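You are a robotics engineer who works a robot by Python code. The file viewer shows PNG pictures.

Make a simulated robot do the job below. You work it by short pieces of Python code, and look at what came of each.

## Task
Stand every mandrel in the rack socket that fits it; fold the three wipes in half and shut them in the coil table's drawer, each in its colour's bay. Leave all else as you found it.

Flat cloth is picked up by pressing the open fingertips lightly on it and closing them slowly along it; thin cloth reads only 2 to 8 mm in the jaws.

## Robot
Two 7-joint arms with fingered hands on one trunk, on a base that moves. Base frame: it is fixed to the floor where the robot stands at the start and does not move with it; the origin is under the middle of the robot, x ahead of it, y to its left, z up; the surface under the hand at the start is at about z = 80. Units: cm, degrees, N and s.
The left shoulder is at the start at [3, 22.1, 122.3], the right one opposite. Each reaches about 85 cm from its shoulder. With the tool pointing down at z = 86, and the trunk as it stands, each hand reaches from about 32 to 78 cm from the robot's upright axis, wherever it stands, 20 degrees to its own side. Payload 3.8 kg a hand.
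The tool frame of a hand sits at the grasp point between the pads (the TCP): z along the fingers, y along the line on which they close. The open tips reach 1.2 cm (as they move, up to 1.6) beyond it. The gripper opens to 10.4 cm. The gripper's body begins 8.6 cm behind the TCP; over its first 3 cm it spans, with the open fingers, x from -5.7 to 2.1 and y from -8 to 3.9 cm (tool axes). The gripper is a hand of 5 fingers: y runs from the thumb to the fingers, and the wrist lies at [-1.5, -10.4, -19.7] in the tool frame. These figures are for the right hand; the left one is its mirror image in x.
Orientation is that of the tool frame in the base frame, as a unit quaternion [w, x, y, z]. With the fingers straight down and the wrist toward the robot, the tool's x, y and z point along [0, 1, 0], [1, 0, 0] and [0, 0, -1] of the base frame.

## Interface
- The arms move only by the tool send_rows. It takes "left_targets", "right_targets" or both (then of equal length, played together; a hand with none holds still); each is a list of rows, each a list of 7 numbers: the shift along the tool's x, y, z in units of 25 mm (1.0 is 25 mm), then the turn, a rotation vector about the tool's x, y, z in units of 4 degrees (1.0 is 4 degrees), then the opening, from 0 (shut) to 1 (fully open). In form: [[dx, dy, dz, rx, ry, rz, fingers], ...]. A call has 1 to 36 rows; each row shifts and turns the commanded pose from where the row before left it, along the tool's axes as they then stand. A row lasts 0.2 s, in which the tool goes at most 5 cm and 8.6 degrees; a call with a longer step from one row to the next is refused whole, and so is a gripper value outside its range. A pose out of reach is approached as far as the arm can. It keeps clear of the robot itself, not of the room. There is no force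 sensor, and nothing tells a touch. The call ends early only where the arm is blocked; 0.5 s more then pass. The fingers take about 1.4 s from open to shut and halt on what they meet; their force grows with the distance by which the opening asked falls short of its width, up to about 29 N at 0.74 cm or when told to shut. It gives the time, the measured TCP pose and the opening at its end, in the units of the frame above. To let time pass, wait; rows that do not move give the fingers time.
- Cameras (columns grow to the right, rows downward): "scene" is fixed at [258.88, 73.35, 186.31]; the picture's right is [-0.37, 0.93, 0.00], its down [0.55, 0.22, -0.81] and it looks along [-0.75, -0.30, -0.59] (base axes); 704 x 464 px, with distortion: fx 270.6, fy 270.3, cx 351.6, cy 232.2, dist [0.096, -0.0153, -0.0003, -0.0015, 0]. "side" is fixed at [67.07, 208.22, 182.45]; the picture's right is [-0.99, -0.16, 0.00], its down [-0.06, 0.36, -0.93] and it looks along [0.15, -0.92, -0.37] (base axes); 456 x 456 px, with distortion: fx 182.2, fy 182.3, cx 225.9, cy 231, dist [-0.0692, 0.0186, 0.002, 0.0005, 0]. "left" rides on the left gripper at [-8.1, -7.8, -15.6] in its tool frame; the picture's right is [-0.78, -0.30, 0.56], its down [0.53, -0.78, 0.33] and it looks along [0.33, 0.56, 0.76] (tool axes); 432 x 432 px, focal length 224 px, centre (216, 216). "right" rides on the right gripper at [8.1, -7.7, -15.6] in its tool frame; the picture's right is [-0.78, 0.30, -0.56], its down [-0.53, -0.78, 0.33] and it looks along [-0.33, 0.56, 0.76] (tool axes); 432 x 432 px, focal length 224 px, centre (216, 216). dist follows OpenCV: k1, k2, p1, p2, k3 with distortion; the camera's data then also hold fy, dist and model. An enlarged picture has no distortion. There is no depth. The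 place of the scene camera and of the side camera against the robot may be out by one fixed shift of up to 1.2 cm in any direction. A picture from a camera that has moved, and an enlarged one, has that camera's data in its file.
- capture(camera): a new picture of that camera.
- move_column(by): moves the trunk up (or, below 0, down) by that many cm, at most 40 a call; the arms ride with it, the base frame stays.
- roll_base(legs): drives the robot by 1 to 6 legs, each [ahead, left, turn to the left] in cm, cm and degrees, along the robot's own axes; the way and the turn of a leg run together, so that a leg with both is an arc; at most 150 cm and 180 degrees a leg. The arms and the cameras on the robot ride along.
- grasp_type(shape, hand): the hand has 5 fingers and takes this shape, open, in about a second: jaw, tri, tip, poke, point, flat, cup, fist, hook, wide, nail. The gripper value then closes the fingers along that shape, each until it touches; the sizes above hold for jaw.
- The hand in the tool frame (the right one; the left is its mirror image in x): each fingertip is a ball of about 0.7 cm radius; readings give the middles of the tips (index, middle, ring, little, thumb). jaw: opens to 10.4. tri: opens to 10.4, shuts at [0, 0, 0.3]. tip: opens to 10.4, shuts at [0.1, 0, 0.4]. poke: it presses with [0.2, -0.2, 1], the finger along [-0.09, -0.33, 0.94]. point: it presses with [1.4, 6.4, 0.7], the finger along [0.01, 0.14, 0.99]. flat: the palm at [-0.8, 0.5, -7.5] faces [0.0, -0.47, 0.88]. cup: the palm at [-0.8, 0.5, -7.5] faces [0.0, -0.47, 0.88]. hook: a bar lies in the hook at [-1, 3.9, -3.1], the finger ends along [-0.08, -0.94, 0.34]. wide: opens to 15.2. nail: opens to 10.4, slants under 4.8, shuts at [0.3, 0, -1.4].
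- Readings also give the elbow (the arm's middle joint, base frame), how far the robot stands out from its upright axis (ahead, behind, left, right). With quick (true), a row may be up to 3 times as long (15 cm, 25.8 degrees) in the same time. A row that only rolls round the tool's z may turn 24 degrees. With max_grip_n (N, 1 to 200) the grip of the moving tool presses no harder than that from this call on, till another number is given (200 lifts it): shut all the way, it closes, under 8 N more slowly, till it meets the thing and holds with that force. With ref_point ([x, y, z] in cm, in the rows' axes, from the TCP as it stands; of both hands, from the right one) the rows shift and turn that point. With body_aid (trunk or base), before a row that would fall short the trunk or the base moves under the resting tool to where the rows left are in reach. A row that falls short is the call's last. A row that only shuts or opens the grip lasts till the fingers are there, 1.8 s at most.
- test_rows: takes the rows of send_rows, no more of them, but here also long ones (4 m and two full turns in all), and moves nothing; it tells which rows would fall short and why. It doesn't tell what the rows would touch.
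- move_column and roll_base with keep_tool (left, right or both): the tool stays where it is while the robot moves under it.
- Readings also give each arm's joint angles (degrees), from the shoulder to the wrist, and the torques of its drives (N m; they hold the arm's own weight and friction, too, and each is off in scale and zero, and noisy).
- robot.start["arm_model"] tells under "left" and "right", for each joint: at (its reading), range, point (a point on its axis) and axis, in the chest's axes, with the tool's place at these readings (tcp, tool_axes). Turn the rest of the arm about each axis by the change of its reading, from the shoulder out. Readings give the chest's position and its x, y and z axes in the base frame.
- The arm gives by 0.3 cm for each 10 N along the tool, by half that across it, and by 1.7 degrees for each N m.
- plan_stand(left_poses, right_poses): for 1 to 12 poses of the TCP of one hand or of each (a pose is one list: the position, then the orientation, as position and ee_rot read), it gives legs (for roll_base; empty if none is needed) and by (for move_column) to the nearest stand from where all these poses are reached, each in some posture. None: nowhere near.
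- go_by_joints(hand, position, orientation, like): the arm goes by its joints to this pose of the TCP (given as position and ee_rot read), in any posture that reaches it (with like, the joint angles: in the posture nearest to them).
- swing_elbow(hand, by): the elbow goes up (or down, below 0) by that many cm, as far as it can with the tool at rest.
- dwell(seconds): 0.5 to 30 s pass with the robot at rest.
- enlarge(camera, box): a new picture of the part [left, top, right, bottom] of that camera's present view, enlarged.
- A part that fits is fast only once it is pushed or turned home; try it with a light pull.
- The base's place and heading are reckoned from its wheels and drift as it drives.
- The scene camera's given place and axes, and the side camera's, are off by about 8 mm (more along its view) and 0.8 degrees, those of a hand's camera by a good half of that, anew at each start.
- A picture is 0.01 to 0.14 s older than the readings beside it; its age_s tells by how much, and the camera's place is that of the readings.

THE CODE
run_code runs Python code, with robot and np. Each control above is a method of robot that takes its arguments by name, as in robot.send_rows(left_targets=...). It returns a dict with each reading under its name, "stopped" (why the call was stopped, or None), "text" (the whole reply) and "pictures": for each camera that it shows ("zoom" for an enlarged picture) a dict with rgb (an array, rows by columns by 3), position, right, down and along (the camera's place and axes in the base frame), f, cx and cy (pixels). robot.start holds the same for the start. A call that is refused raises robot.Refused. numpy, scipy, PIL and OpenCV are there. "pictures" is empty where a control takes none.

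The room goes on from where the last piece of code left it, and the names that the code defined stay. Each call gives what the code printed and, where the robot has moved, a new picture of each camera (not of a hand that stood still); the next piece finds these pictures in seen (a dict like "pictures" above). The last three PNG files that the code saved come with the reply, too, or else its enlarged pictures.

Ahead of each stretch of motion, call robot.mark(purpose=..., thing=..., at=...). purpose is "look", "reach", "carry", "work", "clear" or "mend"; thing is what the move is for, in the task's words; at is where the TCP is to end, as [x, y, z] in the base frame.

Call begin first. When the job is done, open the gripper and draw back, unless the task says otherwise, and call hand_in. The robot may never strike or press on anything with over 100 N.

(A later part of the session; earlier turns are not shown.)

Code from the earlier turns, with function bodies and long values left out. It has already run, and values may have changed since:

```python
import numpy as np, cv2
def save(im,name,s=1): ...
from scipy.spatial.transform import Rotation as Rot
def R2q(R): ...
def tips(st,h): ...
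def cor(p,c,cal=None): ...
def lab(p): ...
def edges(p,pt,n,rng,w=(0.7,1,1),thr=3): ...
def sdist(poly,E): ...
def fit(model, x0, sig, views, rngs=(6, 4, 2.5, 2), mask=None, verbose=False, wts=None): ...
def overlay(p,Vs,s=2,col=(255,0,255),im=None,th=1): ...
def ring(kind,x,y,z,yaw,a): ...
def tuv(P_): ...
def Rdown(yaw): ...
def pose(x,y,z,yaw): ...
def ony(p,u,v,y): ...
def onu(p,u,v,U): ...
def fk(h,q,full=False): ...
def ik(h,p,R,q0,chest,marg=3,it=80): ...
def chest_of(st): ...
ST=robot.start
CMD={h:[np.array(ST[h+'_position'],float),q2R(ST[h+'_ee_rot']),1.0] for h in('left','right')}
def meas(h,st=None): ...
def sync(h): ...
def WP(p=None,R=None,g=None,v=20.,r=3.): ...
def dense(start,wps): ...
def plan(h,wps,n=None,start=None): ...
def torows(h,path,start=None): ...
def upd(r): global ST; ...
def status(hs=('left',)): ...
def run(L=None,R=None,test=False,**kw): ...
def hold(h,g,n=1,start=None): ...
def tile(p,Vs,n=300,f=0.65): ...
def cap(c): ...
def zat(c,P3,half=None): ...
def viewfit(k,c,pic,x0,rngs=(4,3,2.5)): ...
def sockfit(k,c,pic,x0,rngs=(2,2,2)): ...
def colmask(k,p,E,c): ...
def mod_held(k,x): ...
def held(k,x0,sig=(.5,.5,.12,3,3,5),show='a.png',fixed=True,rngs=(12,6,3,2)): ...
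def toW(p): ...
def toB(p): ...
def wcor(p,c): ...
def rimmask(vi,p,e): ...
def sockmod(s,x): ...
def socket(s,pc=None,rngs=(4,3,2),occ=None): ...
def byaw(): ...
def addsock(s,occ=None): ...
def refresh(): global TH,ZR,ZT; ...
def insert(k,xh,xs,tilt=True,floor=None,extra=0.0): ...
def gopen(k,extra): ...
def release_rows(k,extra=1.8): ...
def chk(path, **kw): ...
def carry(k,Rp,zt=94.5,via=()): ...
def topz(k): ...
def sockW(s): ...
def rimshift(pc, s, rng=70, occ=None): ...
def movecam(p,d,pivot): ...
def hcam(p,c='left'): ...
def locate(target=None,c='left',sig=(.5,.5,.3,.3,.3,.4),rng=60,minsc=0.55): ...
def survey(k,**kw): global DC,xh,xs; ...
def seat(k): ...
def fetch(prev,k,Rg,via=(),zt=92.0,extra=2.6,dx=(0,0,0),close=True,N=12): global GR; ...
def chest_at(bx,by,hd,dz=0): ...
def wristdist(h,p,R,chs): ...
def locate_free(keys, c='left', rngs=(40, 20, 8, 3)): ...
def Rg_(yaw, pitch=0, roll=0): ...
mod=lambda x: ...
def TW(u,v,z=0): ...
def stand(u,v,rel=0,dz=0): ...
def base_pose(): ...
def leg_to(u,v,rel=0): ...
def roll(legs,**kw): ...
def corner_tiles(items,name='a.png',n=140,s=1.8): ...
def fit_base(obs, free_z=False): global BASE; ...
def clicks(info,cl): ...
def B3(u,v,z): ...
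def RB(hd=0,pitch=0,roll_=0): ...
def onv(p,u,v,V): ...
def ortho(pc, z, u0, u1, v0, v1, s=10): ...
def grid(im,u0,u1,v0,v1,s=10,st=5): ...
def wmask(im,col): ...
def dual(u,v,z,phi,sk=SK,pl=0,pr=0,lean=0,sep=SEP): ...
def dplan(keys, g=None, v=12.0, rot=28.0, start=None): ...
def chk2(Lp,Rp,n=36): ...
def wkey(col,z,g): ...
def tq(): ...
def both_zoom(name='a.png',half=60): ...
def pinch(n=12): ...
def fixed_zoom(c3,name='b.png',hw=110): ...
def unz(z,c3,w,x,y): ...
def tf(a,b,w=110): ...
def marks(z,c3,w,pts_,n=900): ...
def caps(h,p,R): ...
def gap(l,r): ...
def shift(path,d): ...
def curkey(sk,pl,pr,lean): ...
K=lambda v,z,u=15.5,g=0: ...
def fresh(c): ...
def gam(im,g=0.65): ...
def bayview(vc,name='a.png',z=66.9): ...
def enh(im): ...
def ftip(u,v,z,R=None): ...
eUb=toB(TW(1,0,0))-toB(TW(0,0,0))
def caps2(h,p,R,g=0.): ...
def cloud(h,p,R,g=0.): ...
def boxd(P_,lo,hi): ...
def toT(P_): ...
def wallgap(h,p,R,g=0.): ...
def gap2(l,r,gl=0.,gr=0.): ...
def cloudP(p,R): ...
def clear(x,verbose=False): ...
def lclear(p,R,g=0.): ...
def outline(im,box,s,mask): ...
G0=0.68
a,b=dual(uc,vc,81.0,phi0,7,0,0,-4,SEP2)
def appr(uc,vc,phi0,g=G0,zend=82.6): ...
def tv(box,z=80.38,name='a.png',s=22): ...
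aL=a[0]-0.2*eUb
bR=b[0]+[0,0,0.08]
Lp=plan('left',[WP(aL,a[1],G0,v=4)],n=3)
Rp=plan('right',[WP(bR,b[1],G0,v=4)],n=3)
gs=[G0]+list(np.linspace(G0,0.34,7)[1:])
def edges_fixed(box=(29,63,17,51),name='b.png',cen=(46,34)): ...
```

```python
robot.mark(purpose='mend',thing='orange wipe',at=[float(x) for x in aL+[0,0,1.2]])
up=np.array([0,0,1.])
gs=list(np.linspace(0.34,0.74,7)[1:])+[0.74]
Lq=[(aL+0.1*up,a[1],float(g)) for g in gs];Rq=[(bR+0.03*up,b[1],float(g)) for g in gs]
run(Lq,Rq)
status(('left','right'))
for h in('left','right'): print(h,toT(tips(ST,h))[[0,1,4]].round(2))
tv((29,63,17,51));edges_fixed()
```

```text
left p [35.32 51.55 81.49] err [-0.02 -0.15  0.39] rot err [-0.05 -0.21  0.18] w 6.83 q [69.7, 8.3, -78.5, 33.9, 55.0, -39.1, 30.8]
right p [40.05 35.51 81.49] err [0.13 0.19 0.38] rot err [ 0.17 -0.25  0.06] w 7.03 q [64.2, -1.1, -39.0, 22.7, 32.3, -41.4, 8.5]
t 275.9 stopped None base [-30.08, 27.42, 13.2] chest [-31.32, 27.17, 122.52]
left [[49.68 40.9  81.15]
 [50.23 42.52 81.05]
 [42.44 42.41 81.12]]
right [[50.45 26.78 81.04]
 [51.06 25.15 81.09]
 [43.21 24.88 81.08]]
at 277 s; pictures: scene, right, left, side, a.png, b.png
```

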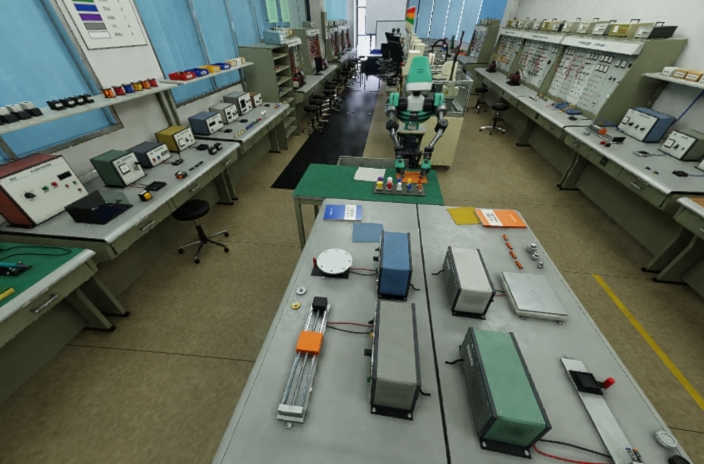

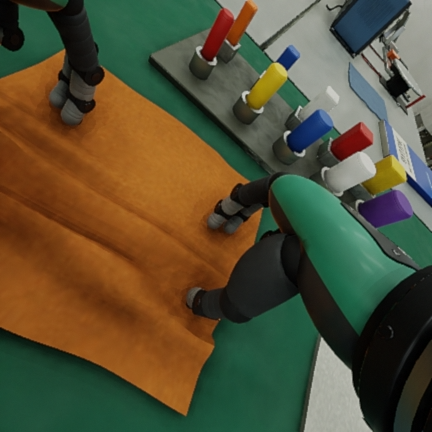

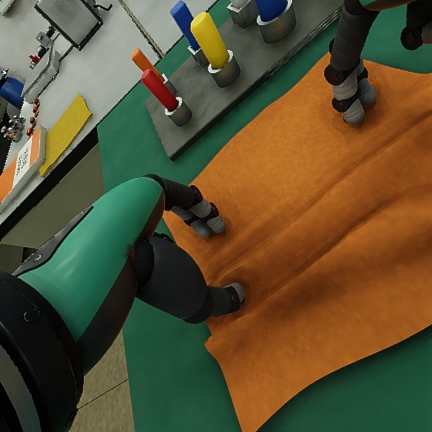

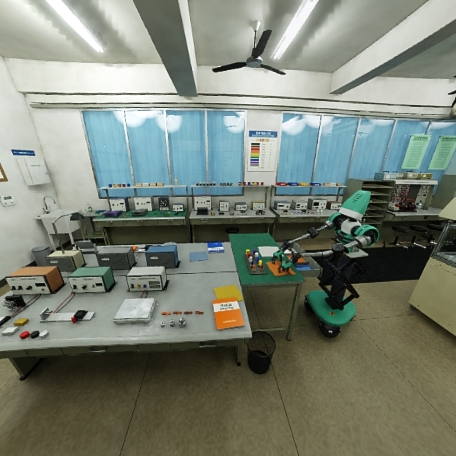

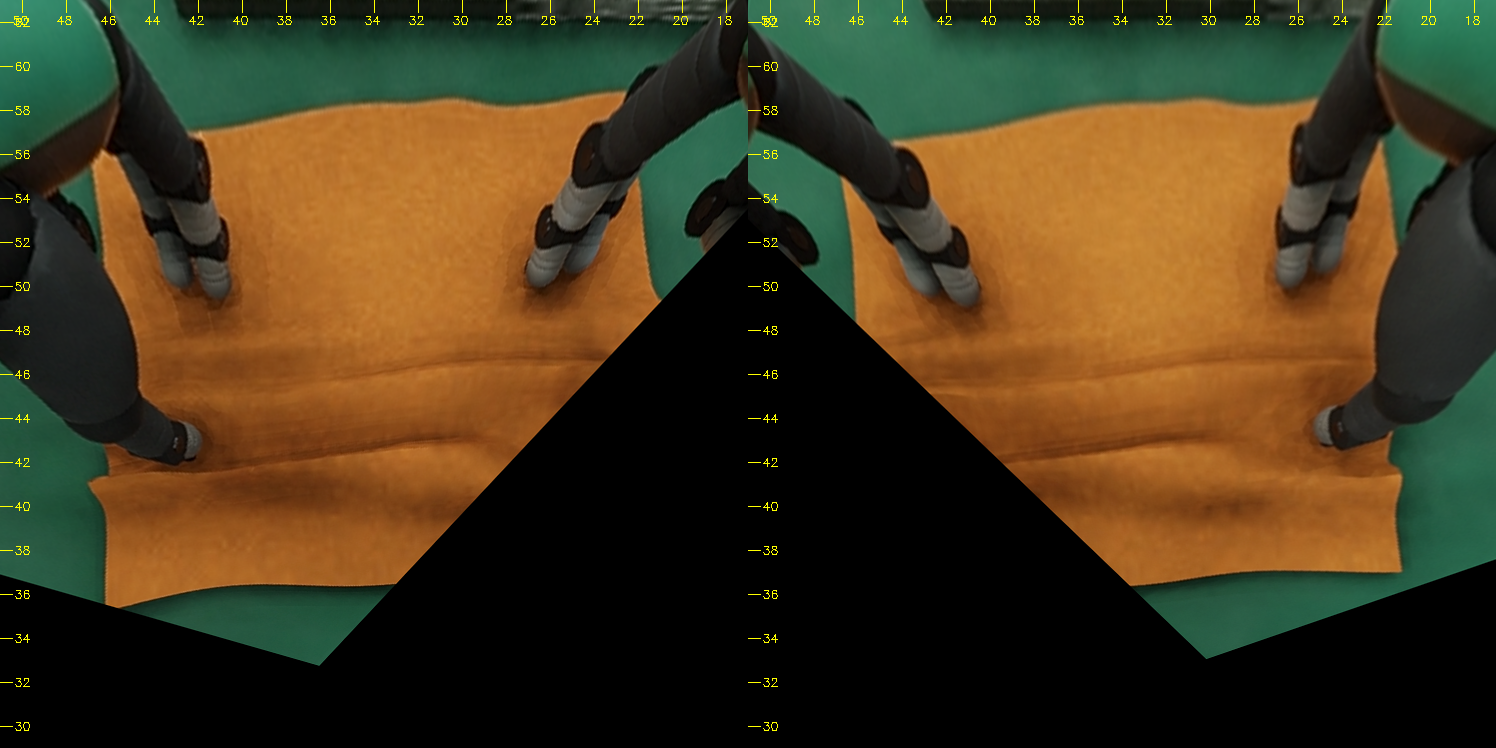

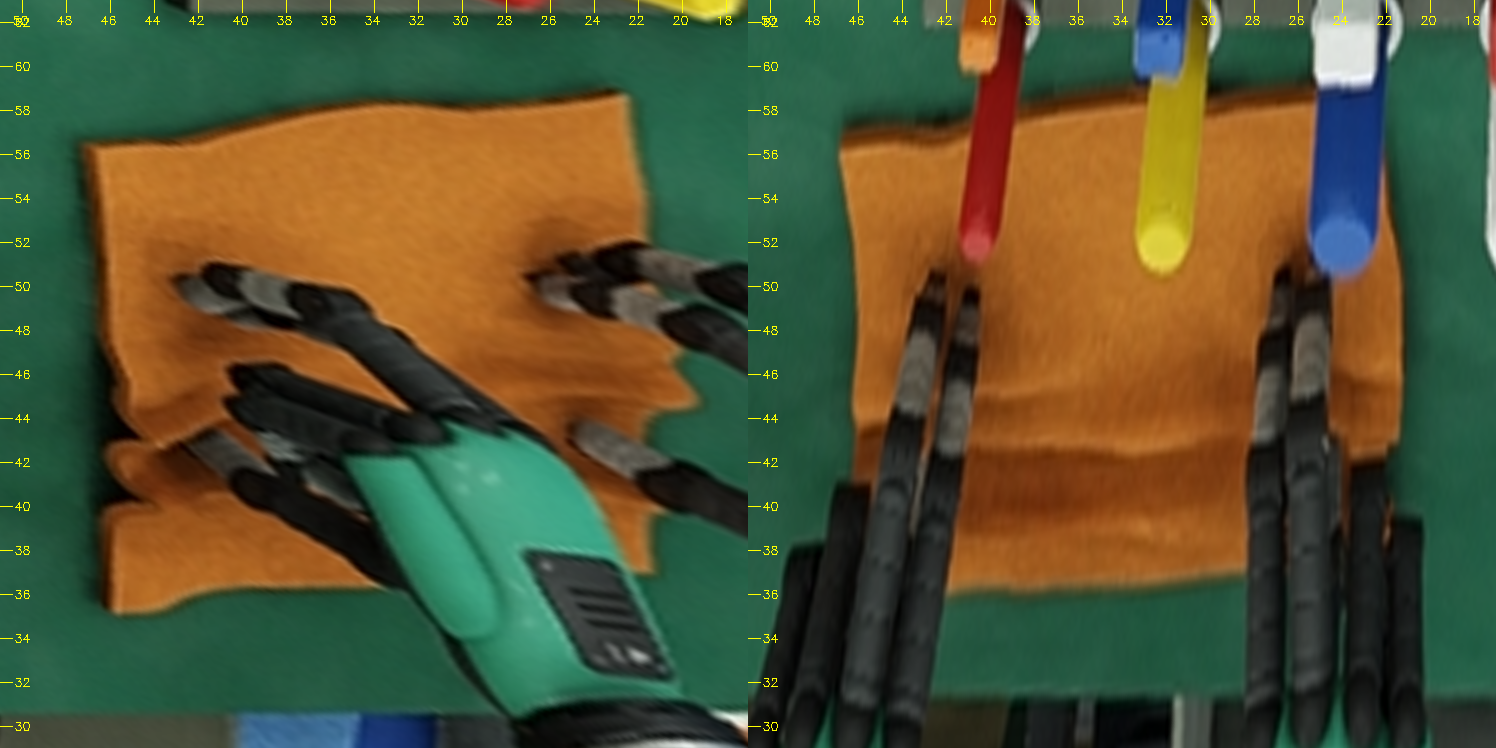

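```python
G1=0.38
uL,uR=44.9,46.1
aL2=B3(uL,42.2,82.5);bR2=B3(uR,25.2,82.55)
robot.mark(purpose='mend',thing='orange wipe',at=[float(x) for x in aL2])
Lq=plan('left',[WP(aL+1.4*up,a[1],0.72,v=6,r=0.5),WP(aL2,a[1],G1,v=10)],n=6)
Rq=plan('right',[WP(bR+1.4*up,b[1],0.72,v=6,r=0.5),WP(bR2,b[1],G1,v=10)],n=6)
print(min(gap(l,r) for l,r in zip(Lq,Rq)))
run(Lq,Rq)
status(('left','right'))
for h in('left','right'): print(h,toT(tips(ST,h))[[0,1,4]].round(2))
tv((29,63,17,51));edges_fixed()
fixed_zoom(TW(45,38,81.5),'c.png',55)
```

```text
1.1569524266064208
left p [34.11 51.4  82.56] err [-0.01 -0.01  0.06] rot err [0.18 0.05 0.17] w 3.55 q [69.4, 14.3, -79.2, 45.6, 51.0, -42.9, 37.7]
right p [39.23 35.14 82.43] err [-0.01 -0.02 -0.12] rot err [ 0.11  0.07 -0.09] w 3.93 q [59.5, 3.6, -39.8, 36.3, 29.9, -47.7, 13.5]
t 278.6 stopped None base [-30.09, 27.42, 13.2] chest [-31.32, 27.23, 122.48]
left [[47.31 41.03 82.2 ]
 [47.34 42.92 82.27]
 [42.73 42.33 82.44]]
right [[48.51 26.43 82.11]
 [48.77 24.65 82.01]
 [43.43 24.83 82.14]]
at 279 s; pictures: scene, right, left, side, a.png, b.png, c.png
```

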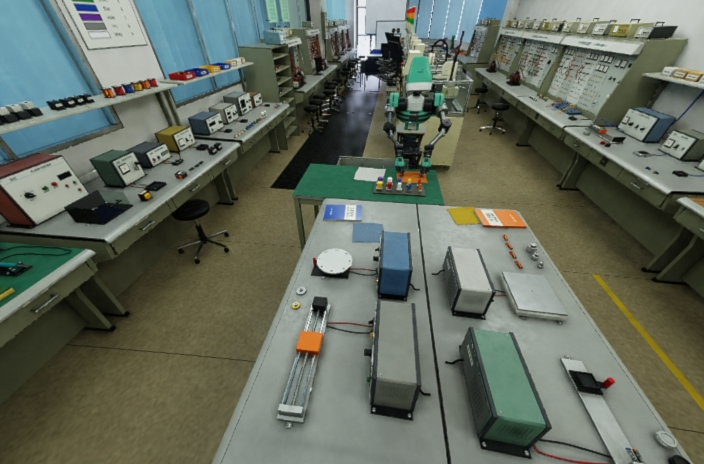

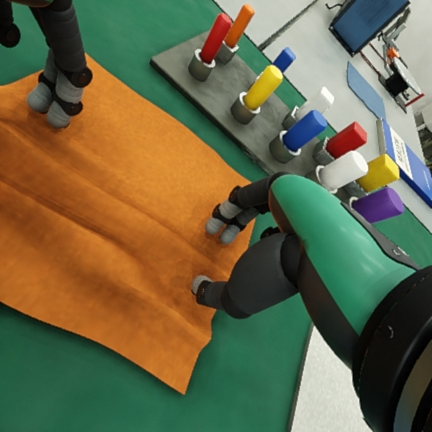

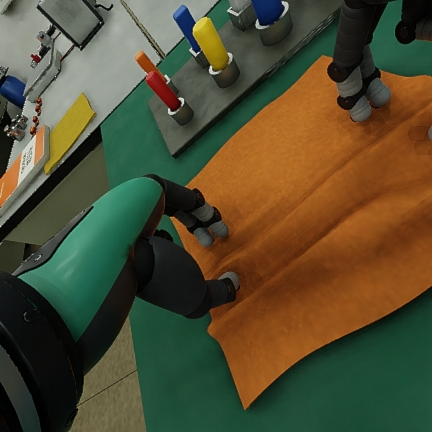

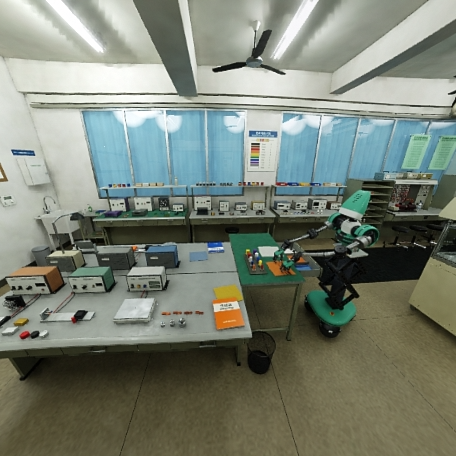

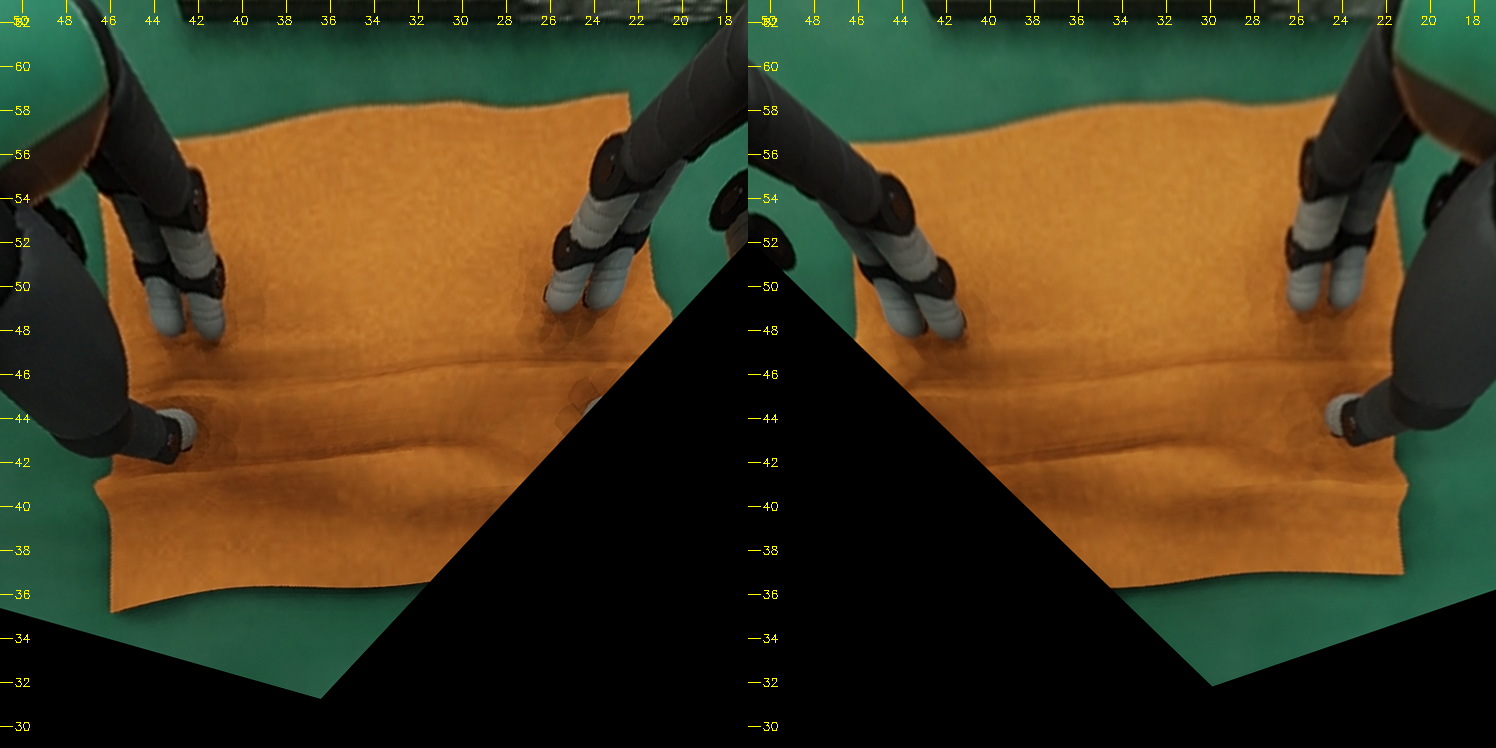

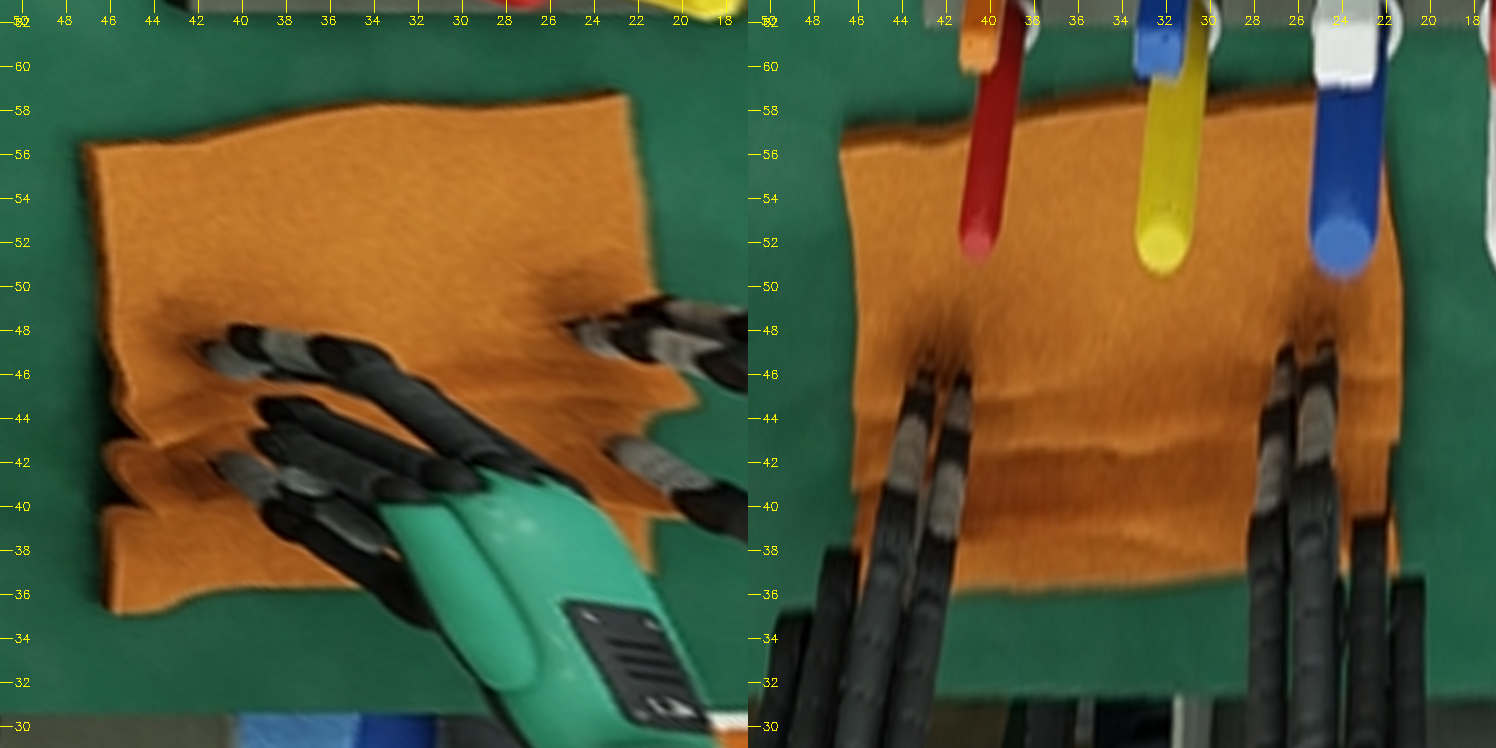

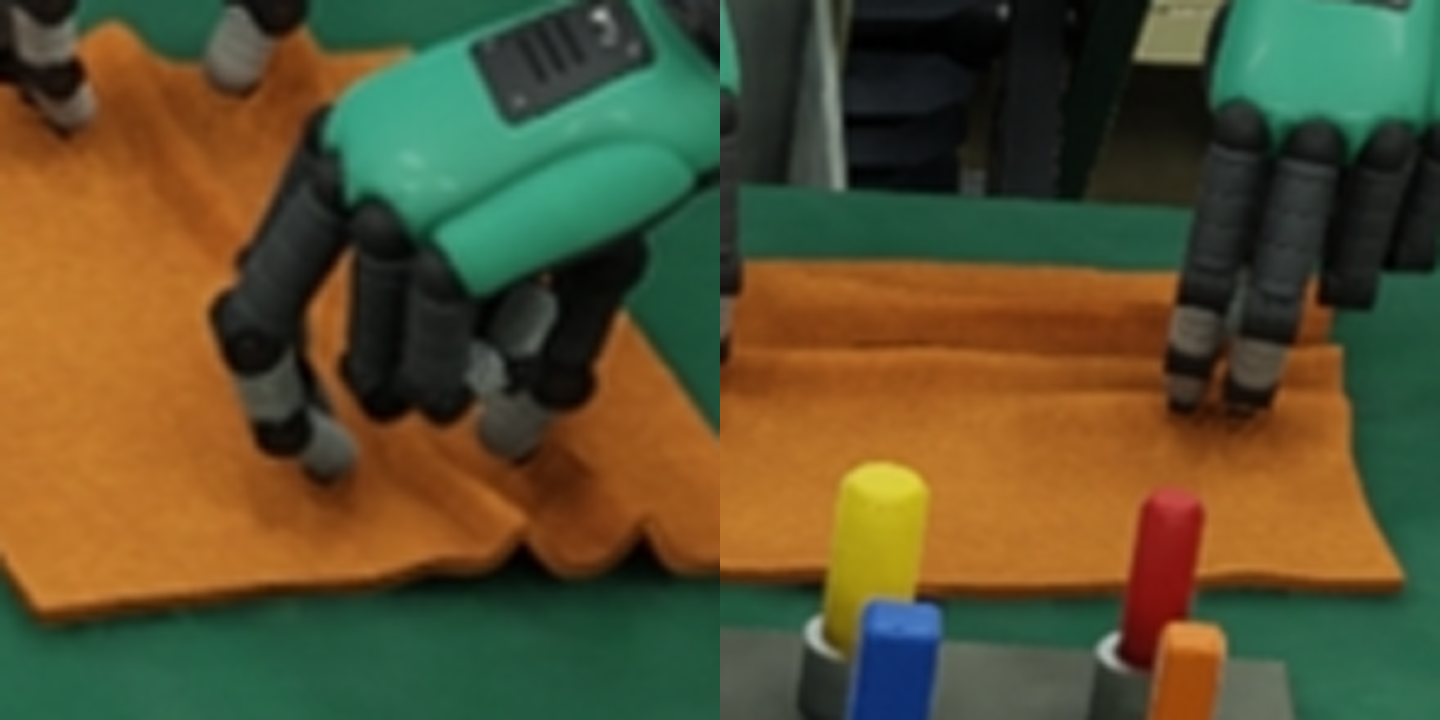

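```python
G1=0.49
aL3=B3(45.65,42.2,81.0);bR3=B3(46.7,25.2,81.1)
robot.mark(purpose='work',thing='orange wipe',at=[float(x) for x in aL3])
Lq=plan('left',[WP(aL3+1.2*up,a[1],G1,v=6,r=0.4),WP(aL3,a[1],G1,v=4)],n=5)
Rq=plan('right',[WP(bR3+1.2*up,b[1],G1-0.01,v=6,r=0.4),WP(bR3,b[1],G1-0.01,v=4)],n=5)
gs=[G1]+list(np.linspace(G1,0.2,7)[1:])
run(Lq+[(aL3,a[1],float(g)) for g in gs],Rq+[(bR3,b[1],float(g)-0.01) for g in gs])
status(('left','right'))
for h in('left','right'): print(h,toT(tips(ST,h))[[0,1,4]].round(2))
edges_fixed()
fixed_zoom(TW(45,38,81.5),'c.png',55)
save(np.hstack([gam(zat('left',meas('right')[0]+[0,0,1],50)['rgb'],0.8),gam(zat('right',meas('left')[0]+[0,0,1],50)['rgb'],0.8)]),'a.png',1.8)
```

```text
left p [35.05 51.4  81.26] err [ 0.2  -0.19  0.26] rot err [ 0.21 -0.43  0.18] w 1.84 q [69.0, 10.1, -78.3, 37.4, 52.8, -39.7, 33.3]
right p [39.95 35.39 81.27] err [0.13 0.1  0.17] rot err [ 0.24 -0.15 -0.  ] w 1.76 q [63.3, -0.5, -38.9, 24.7, 31.6, -42.0, 9.3]
t 282.9 stopped None base [-30.09, 27.42, 13.2] chest [-31.36, 27.22, 122.48]
left [[47.31 41.03 81.03]
 [47.46 42.71 80.97]
 [45.31 41.81 81.35]]
right [[48.25 26.29 81.1 ]
 [48.43 24.57 80.99]
 [46.14 25.28 81.23]]
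at 283 s; pictures: scene, right, left, side, b.png, c.png, a.png
```

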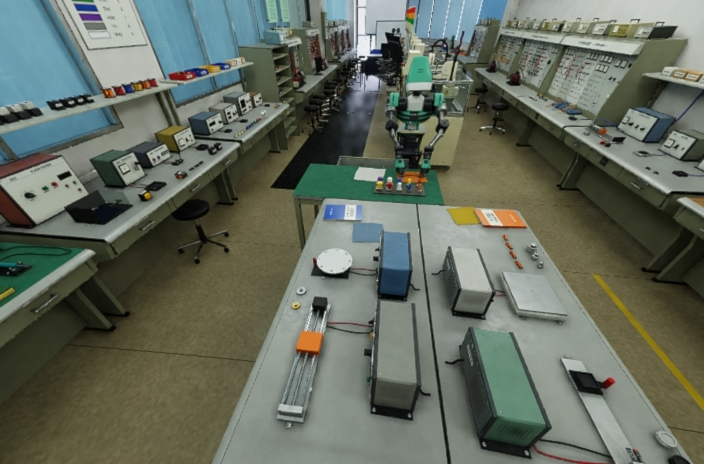

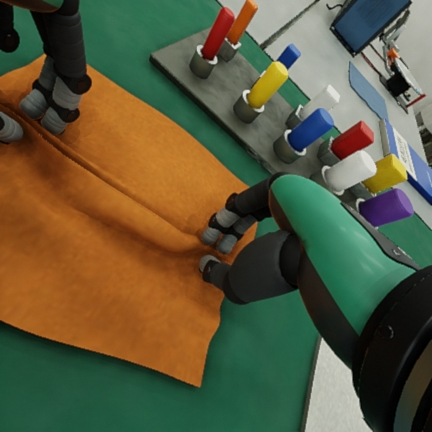

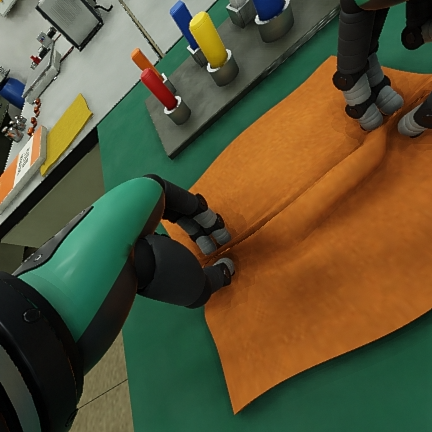

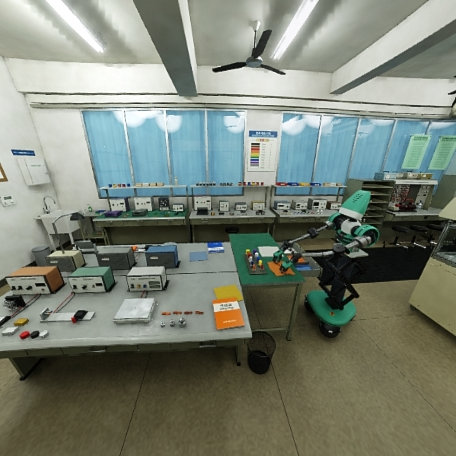

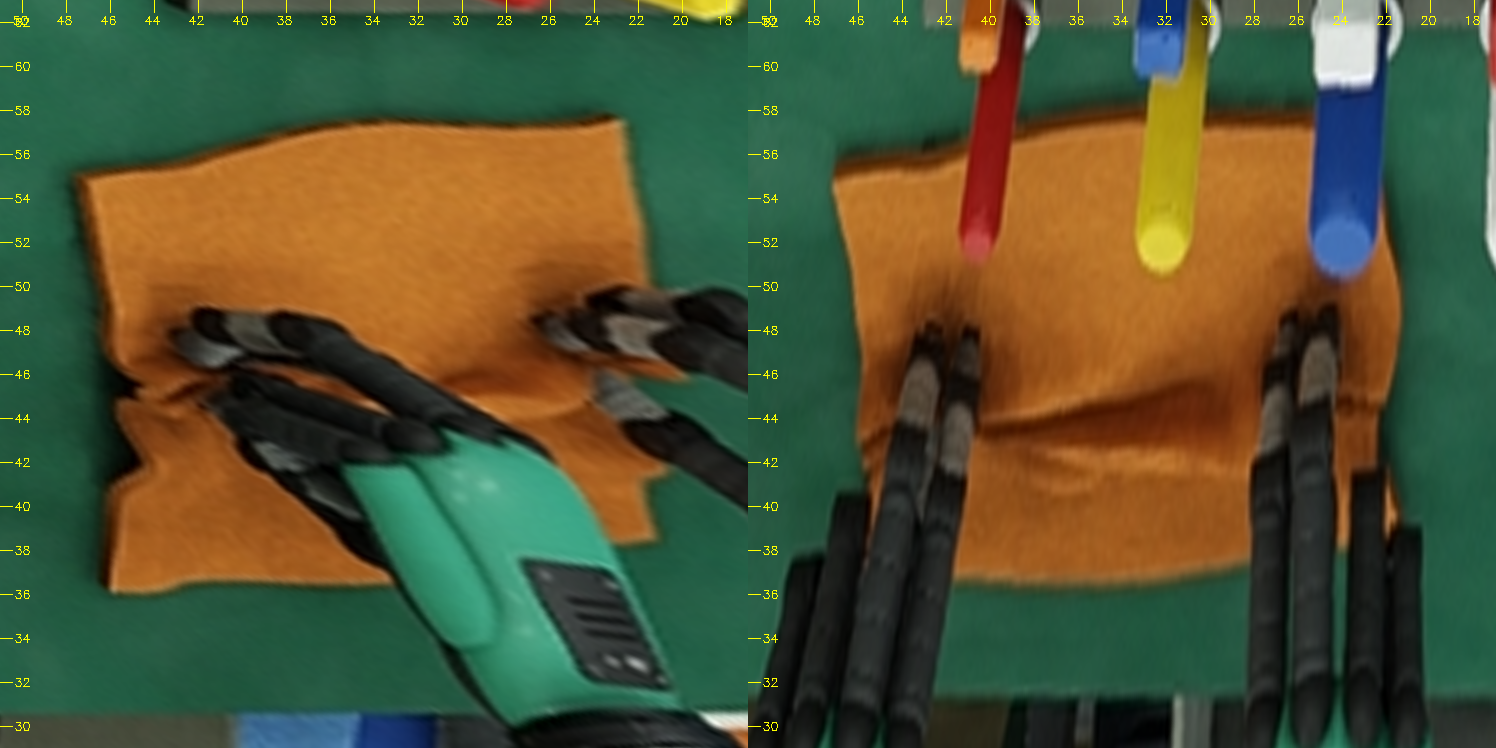

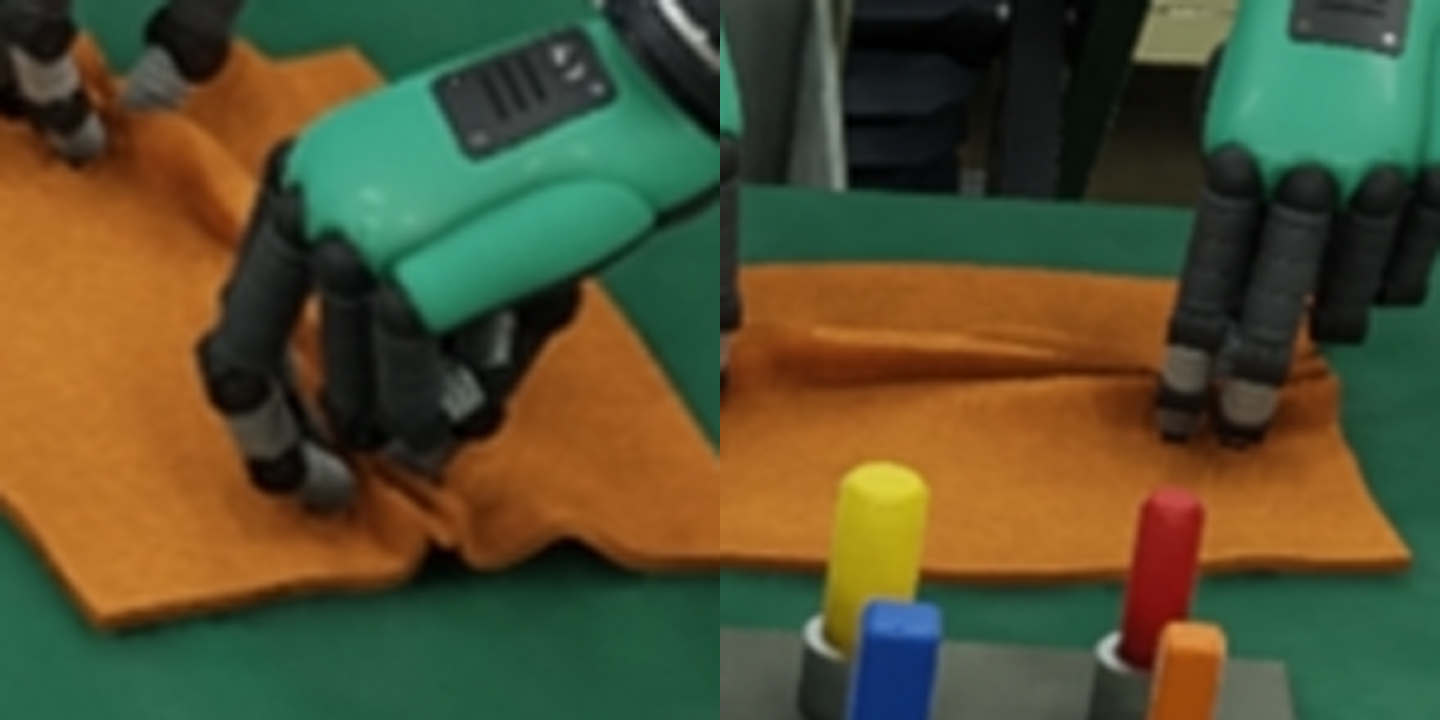

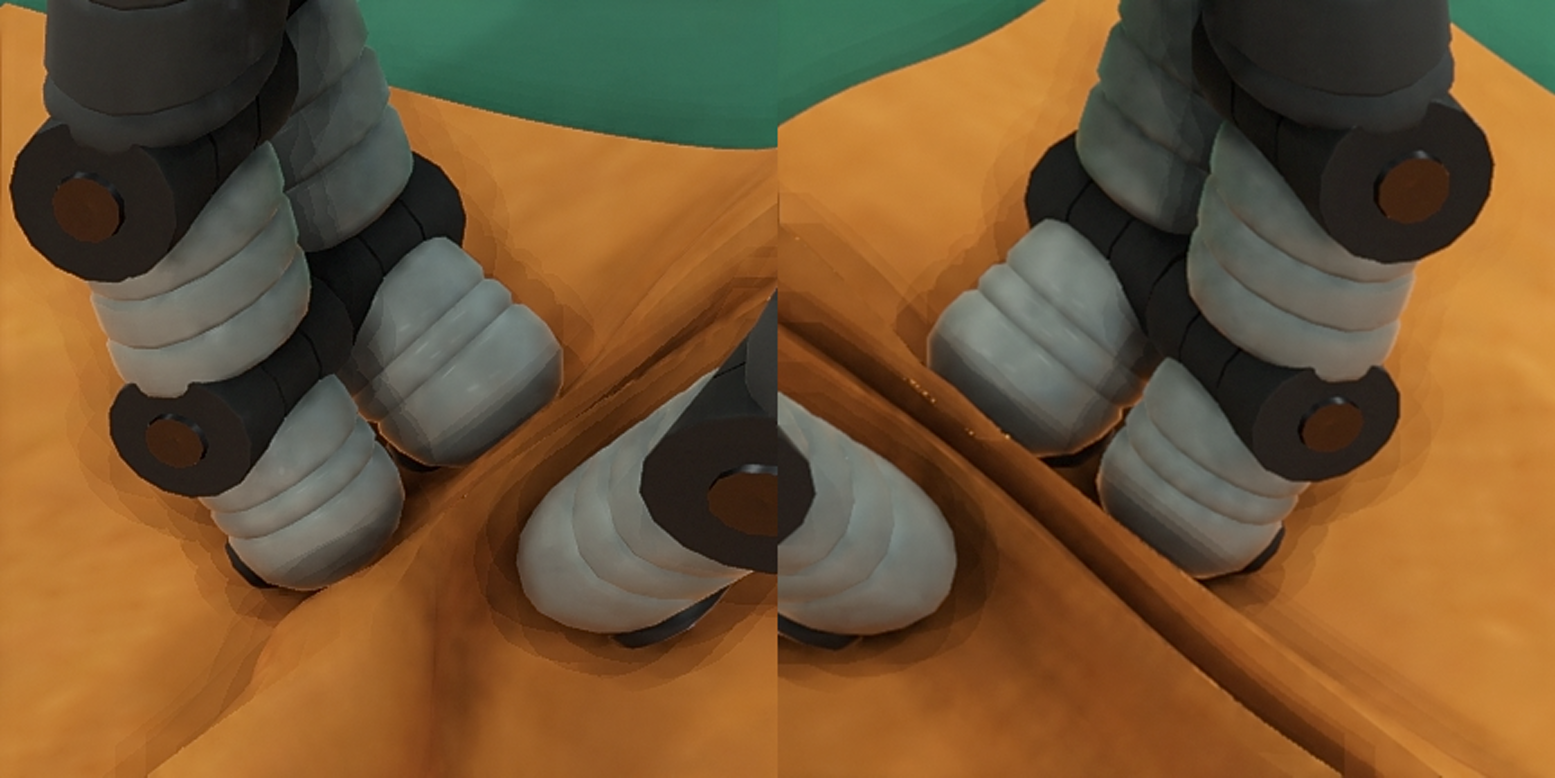

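```python
gs=[0.15,0.1,0.05,0.0,0.0]
run([(aL3,a[1],g) for g in gs],[(bR3-0.03*up,b[1],g) for g in gs],max_grip_n=16)
status(('left','right'))
for h in('left','right'): print(h,toT(tips(ST,h))[[0,1,4]].round(2))
fixed_zoom(TW(45,38,81.5),'c.png',55)
save(np.hstack([gam(zat('left',meas('right')[0]+[0,0,1],50)['rgb'],0.8),gam(zat('right',meas('left')[0]+[0,0,1],50)['rgb'],0.8)]),'a.png',1.8)
edges_fixed()
```

```text
left p [35.   51.42 81.3 ] err [ 0.15 -0.17  0.3 ] rot err [ 0.21 -0.43  0.18] w 1.09 q [69.0, 10.1, -78.3, 37.4, 52.8, -39.8, 33.3]
right p [39.99 35.39 81.31] err [0.17 0.1  0.24] rot err [ 0.24 -0.16  0.16] w 1.11 q [63.8, -0.9, -38.8, 23.5, 31.9, -41.6, 8.7]
t 285.0 stopped None base [-30.09, 27.42, 13.2] chest [-31.35, 27.29, 122.4]
left [[47.06 40.94 80.97]
 [47.02 42.74 80.95]
 [45.09 41.96 81.3 ]]
right [[48.04 26.36 81.08]
 [48.2  24.64 80.92]
 [46.09 25.21 81.05]]
at 285 s; pictures: scene, right, left, side, c.png, a.png, b.png
```

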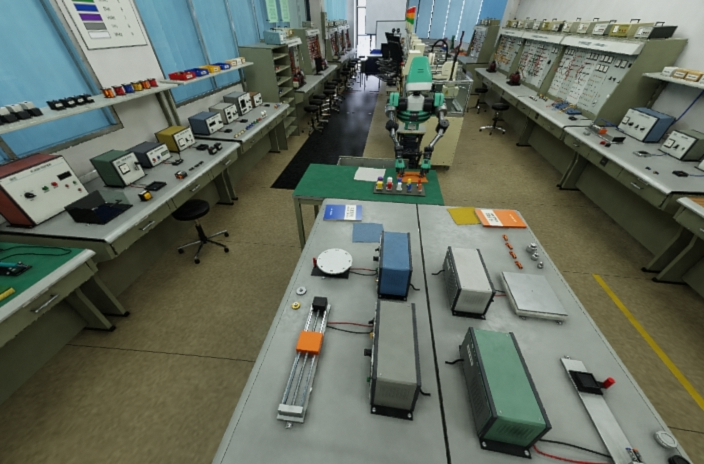

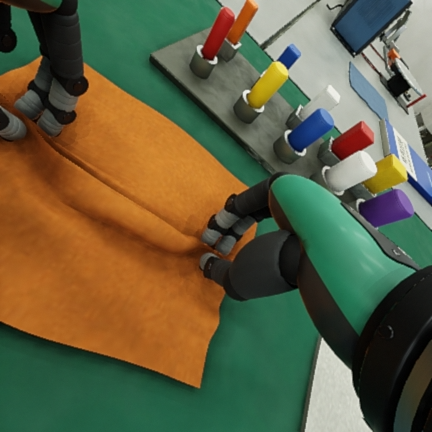

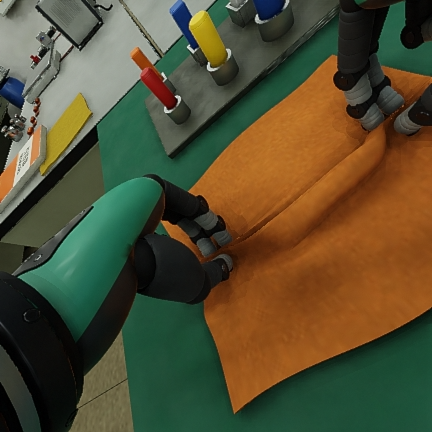

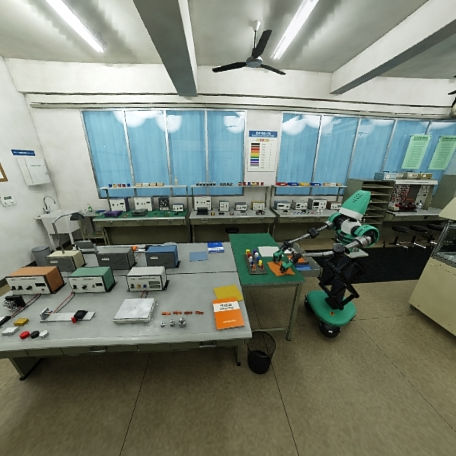

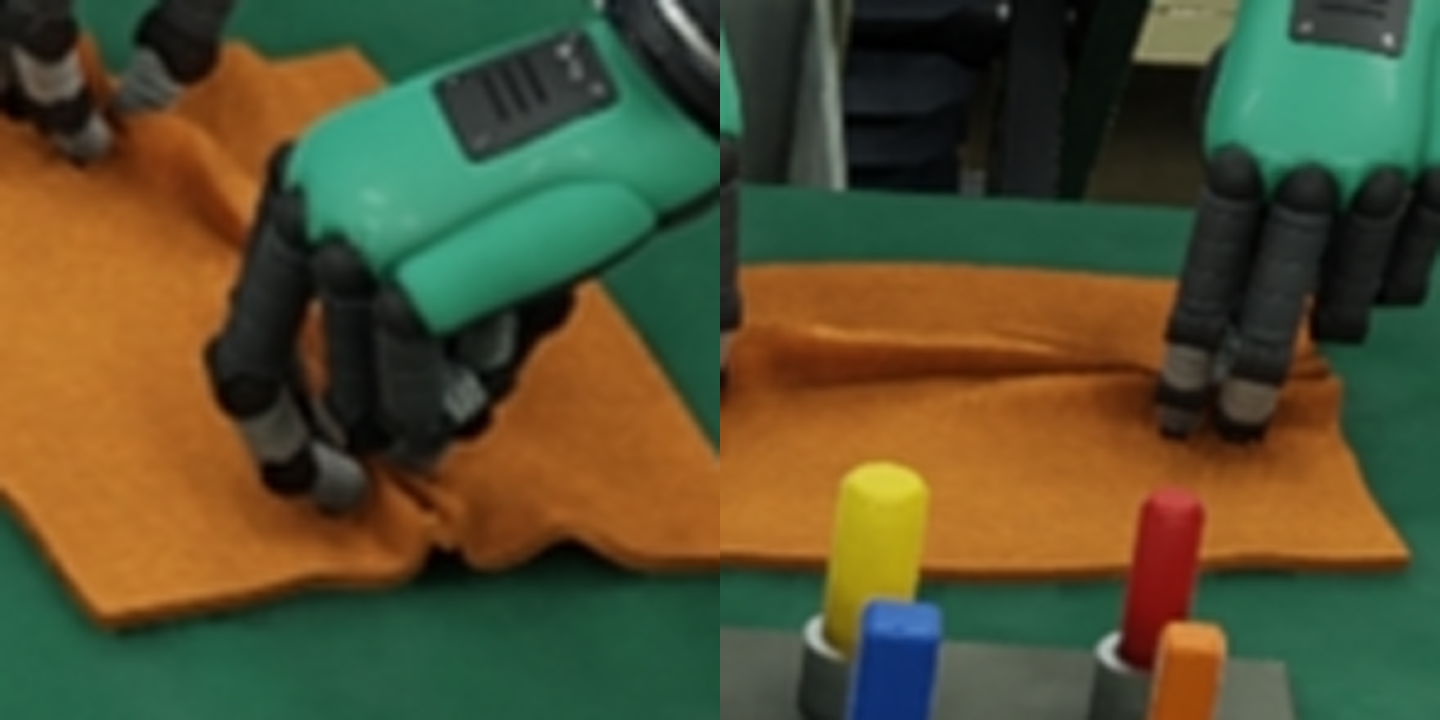

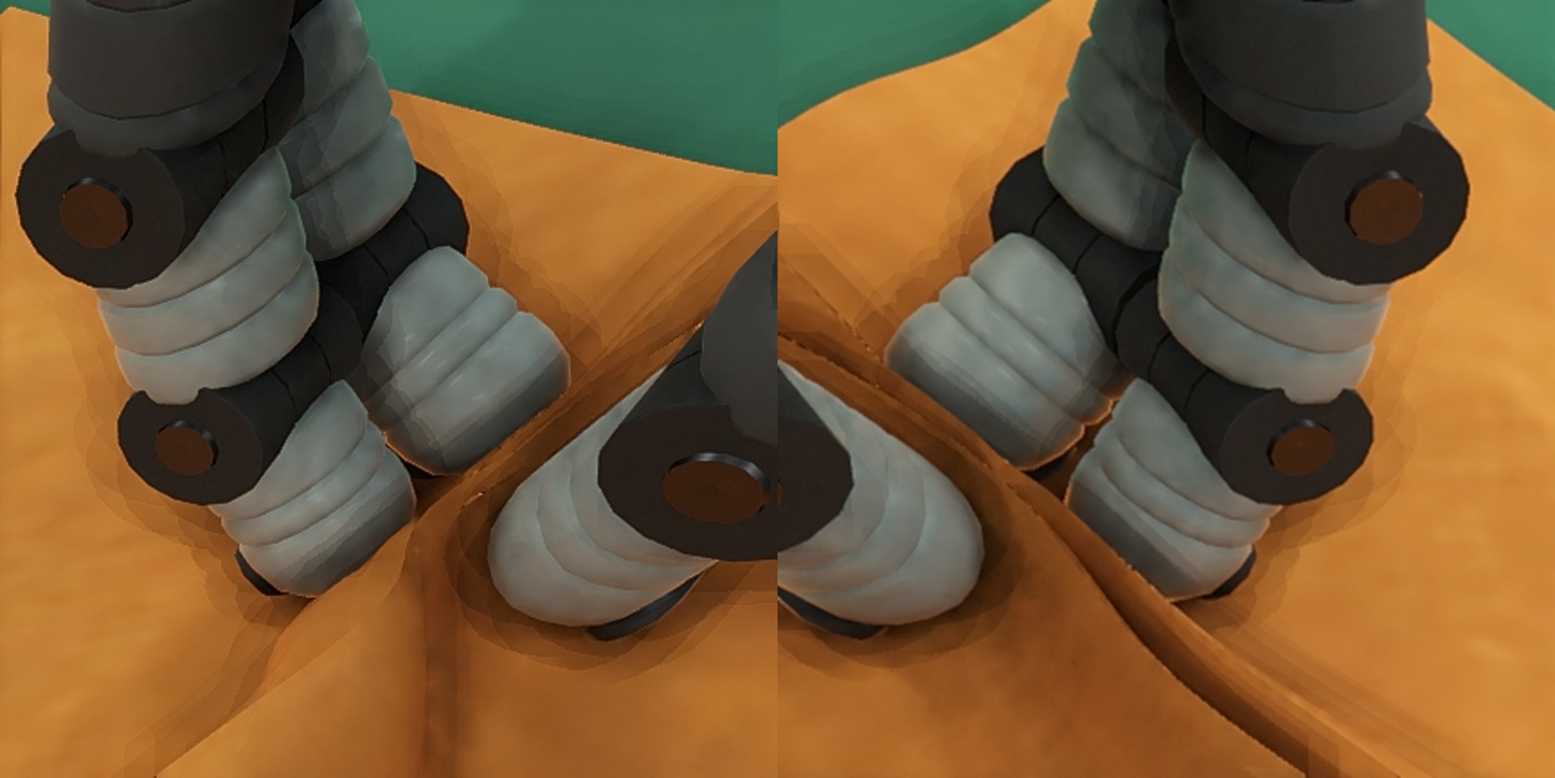

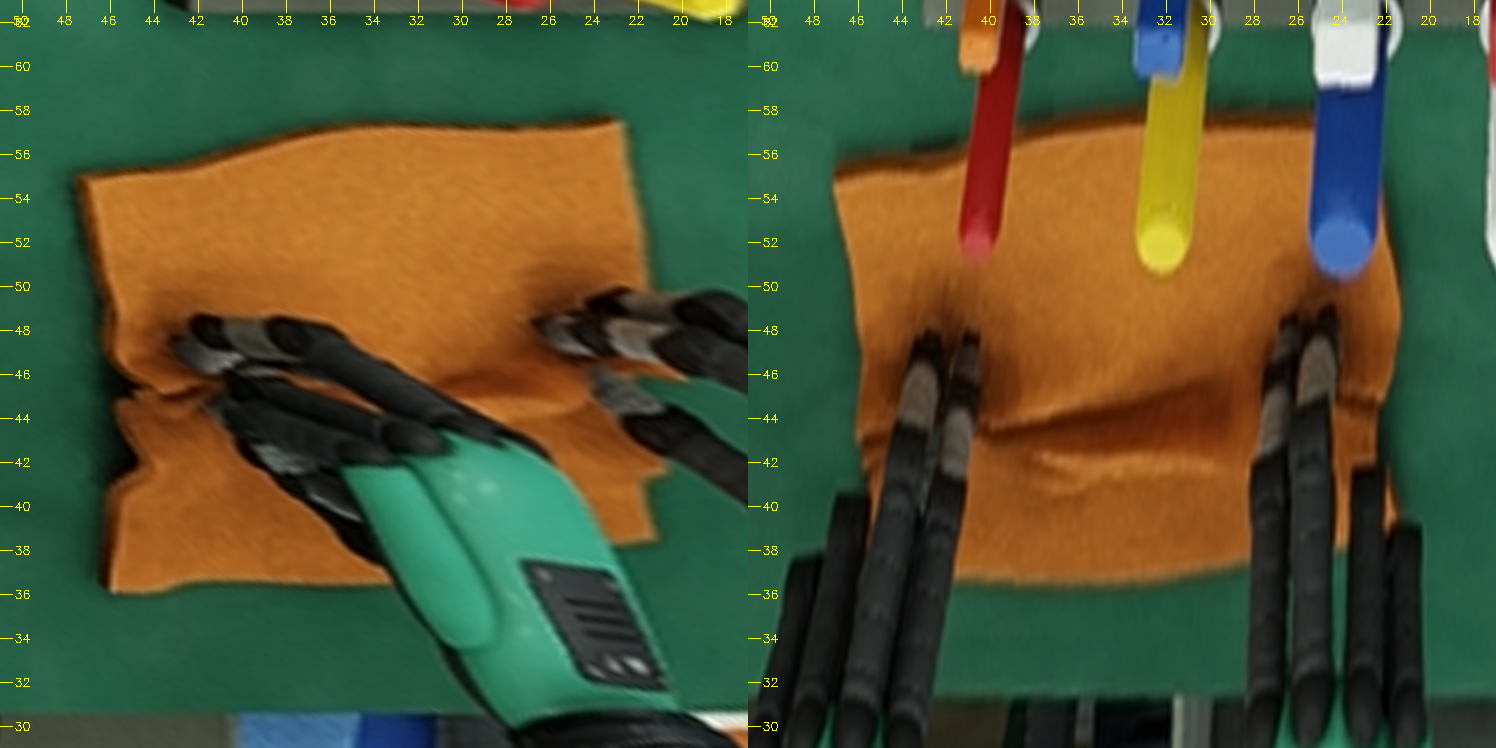

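```python
def wg(l,r,g=0.):
    wl=wallgap('left',l[0],l[1],g);wr=wallgap('right',r[0],r[1],g)
    return {k:min(wl[k],wr[k]) for k in wl}
for sk,pl,pr,ln in((3,18,-8,9),(3,18,-10,8),(0,18,-8,8),(5,16,-8,8),(7,14,-8,8),(3,15,-12,8)):
    l,r=dual(15.7,1.2,68.9,-90,sk,pl,pr,ln,17);print(sk,pl,pr,ln,round(gap(l,r),1),round(gap2(l,r),1),wg(l,r))
k0=curkey(7,0,0,-4);print(np.round(k0,2))
l,r=dual(*k0[:9]);print(np.degrees(Rot.from_matrix(l[1]@CMD['left'][1].T).as_rotvec()),l[0]-CMD['left'][0])
```

```text
3 18 -8 9 2.8 2.5 {'left': 13.6, 'right': 31.6, 'front': 0.6, 'table': 0.6, 'd1': 1.7, 'd2': 9.8}
3 18 -10 8 3.6 3.3 {'left': 13.6, 'right': 31.4, 'front': 0.5, 'table': 0.5, 'd1': 1.7, 'd2': 9.6}
0 18 -8 8 2.9 2.6 {'left': 13.6, 'right': 31.8, 'front': 0.3, 'table': 0.5, 'd1': 1.7, 'd2': 10.0}
5 16 -8 8 3.4 3.0 {'left': 14.4, 'right': 31.5, 'front': 0.6, 'table': 0.5, 'd1': 1.9, 'd2': 9.7}
7 14 -8 8 3.3 3.0 {'left': 15.1, 'right': 31.4, 'front': 0.8, 'table': 0.6, 'd1': 2.0, 'd2': 9.5}
3 15 -12 8 3.4 3.1 {'left': 14.8, 'right': 31.1, 'front': 0.5, 'table': 0.5, 'd1': 2.0, 'd2': 9.5}
[46.18 33.7  81.04  3.53  7.    0.    0.   -4.   17.03  0.  ]
[ 0.   -0.    2.02] [0.   0.   0.04]
at 285 s; pictures: none, as the robot has not moved
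```

```python
keys=[k0,[46.0,33.7,85,3.5,7,0,0,-4,17.03,0],[45,33.7,90,2,6,5,-3,-2,17,0],[40,33.7,94,-4,4,13,-7,2,17,0]]
Lp,Rp=dplan(keys,v=11)
print([round(float(gap(l,r)),1) for l,r in zip(Lp,Rp)])
if chk2(Lp,Rp):
    robot.mark(purpose='carry',thing='orange wipe',at=[float(x) for x in Lp[-1][0]])
    run(Lp,Rp);status(('left','right'))
    fixed_zoom(TW(40,34,88),'c.png',75)
    save(np.hstack([gam(cap('left')['rgb'],0.8),gam(cap('right')['rgb'],0.8)]),'a.png',1.8)
```

```text
[1.2, 1.2, 1.0, 0.7, 0.6, 0.9, 1.6, 2.4, 2.8]
left p [30.06 50.05 94.13] err [ 0.12 -0.34  0.13] rot err [ 0.1  -0.02 -0.18] w 0.95 q [75.0, 33.3, -82.6, 87.3, 31.1, -56.1, 60.3]
right p [32.85 33.5  93.92] err [ 0.13 -0.12 -0.08] rot err [0.3  0.06 0.35] w 1.05 q [58.2, 12.7, -42.6, 71.6, 24.4, -83.4, 32.7]
t 287.3 stopped None base [-30.09, 27.42, 13.2] chest [-31.25, 27.18, 122.33]
at 289 s; pictures: scene, right, left, side, c.png, a.png
```

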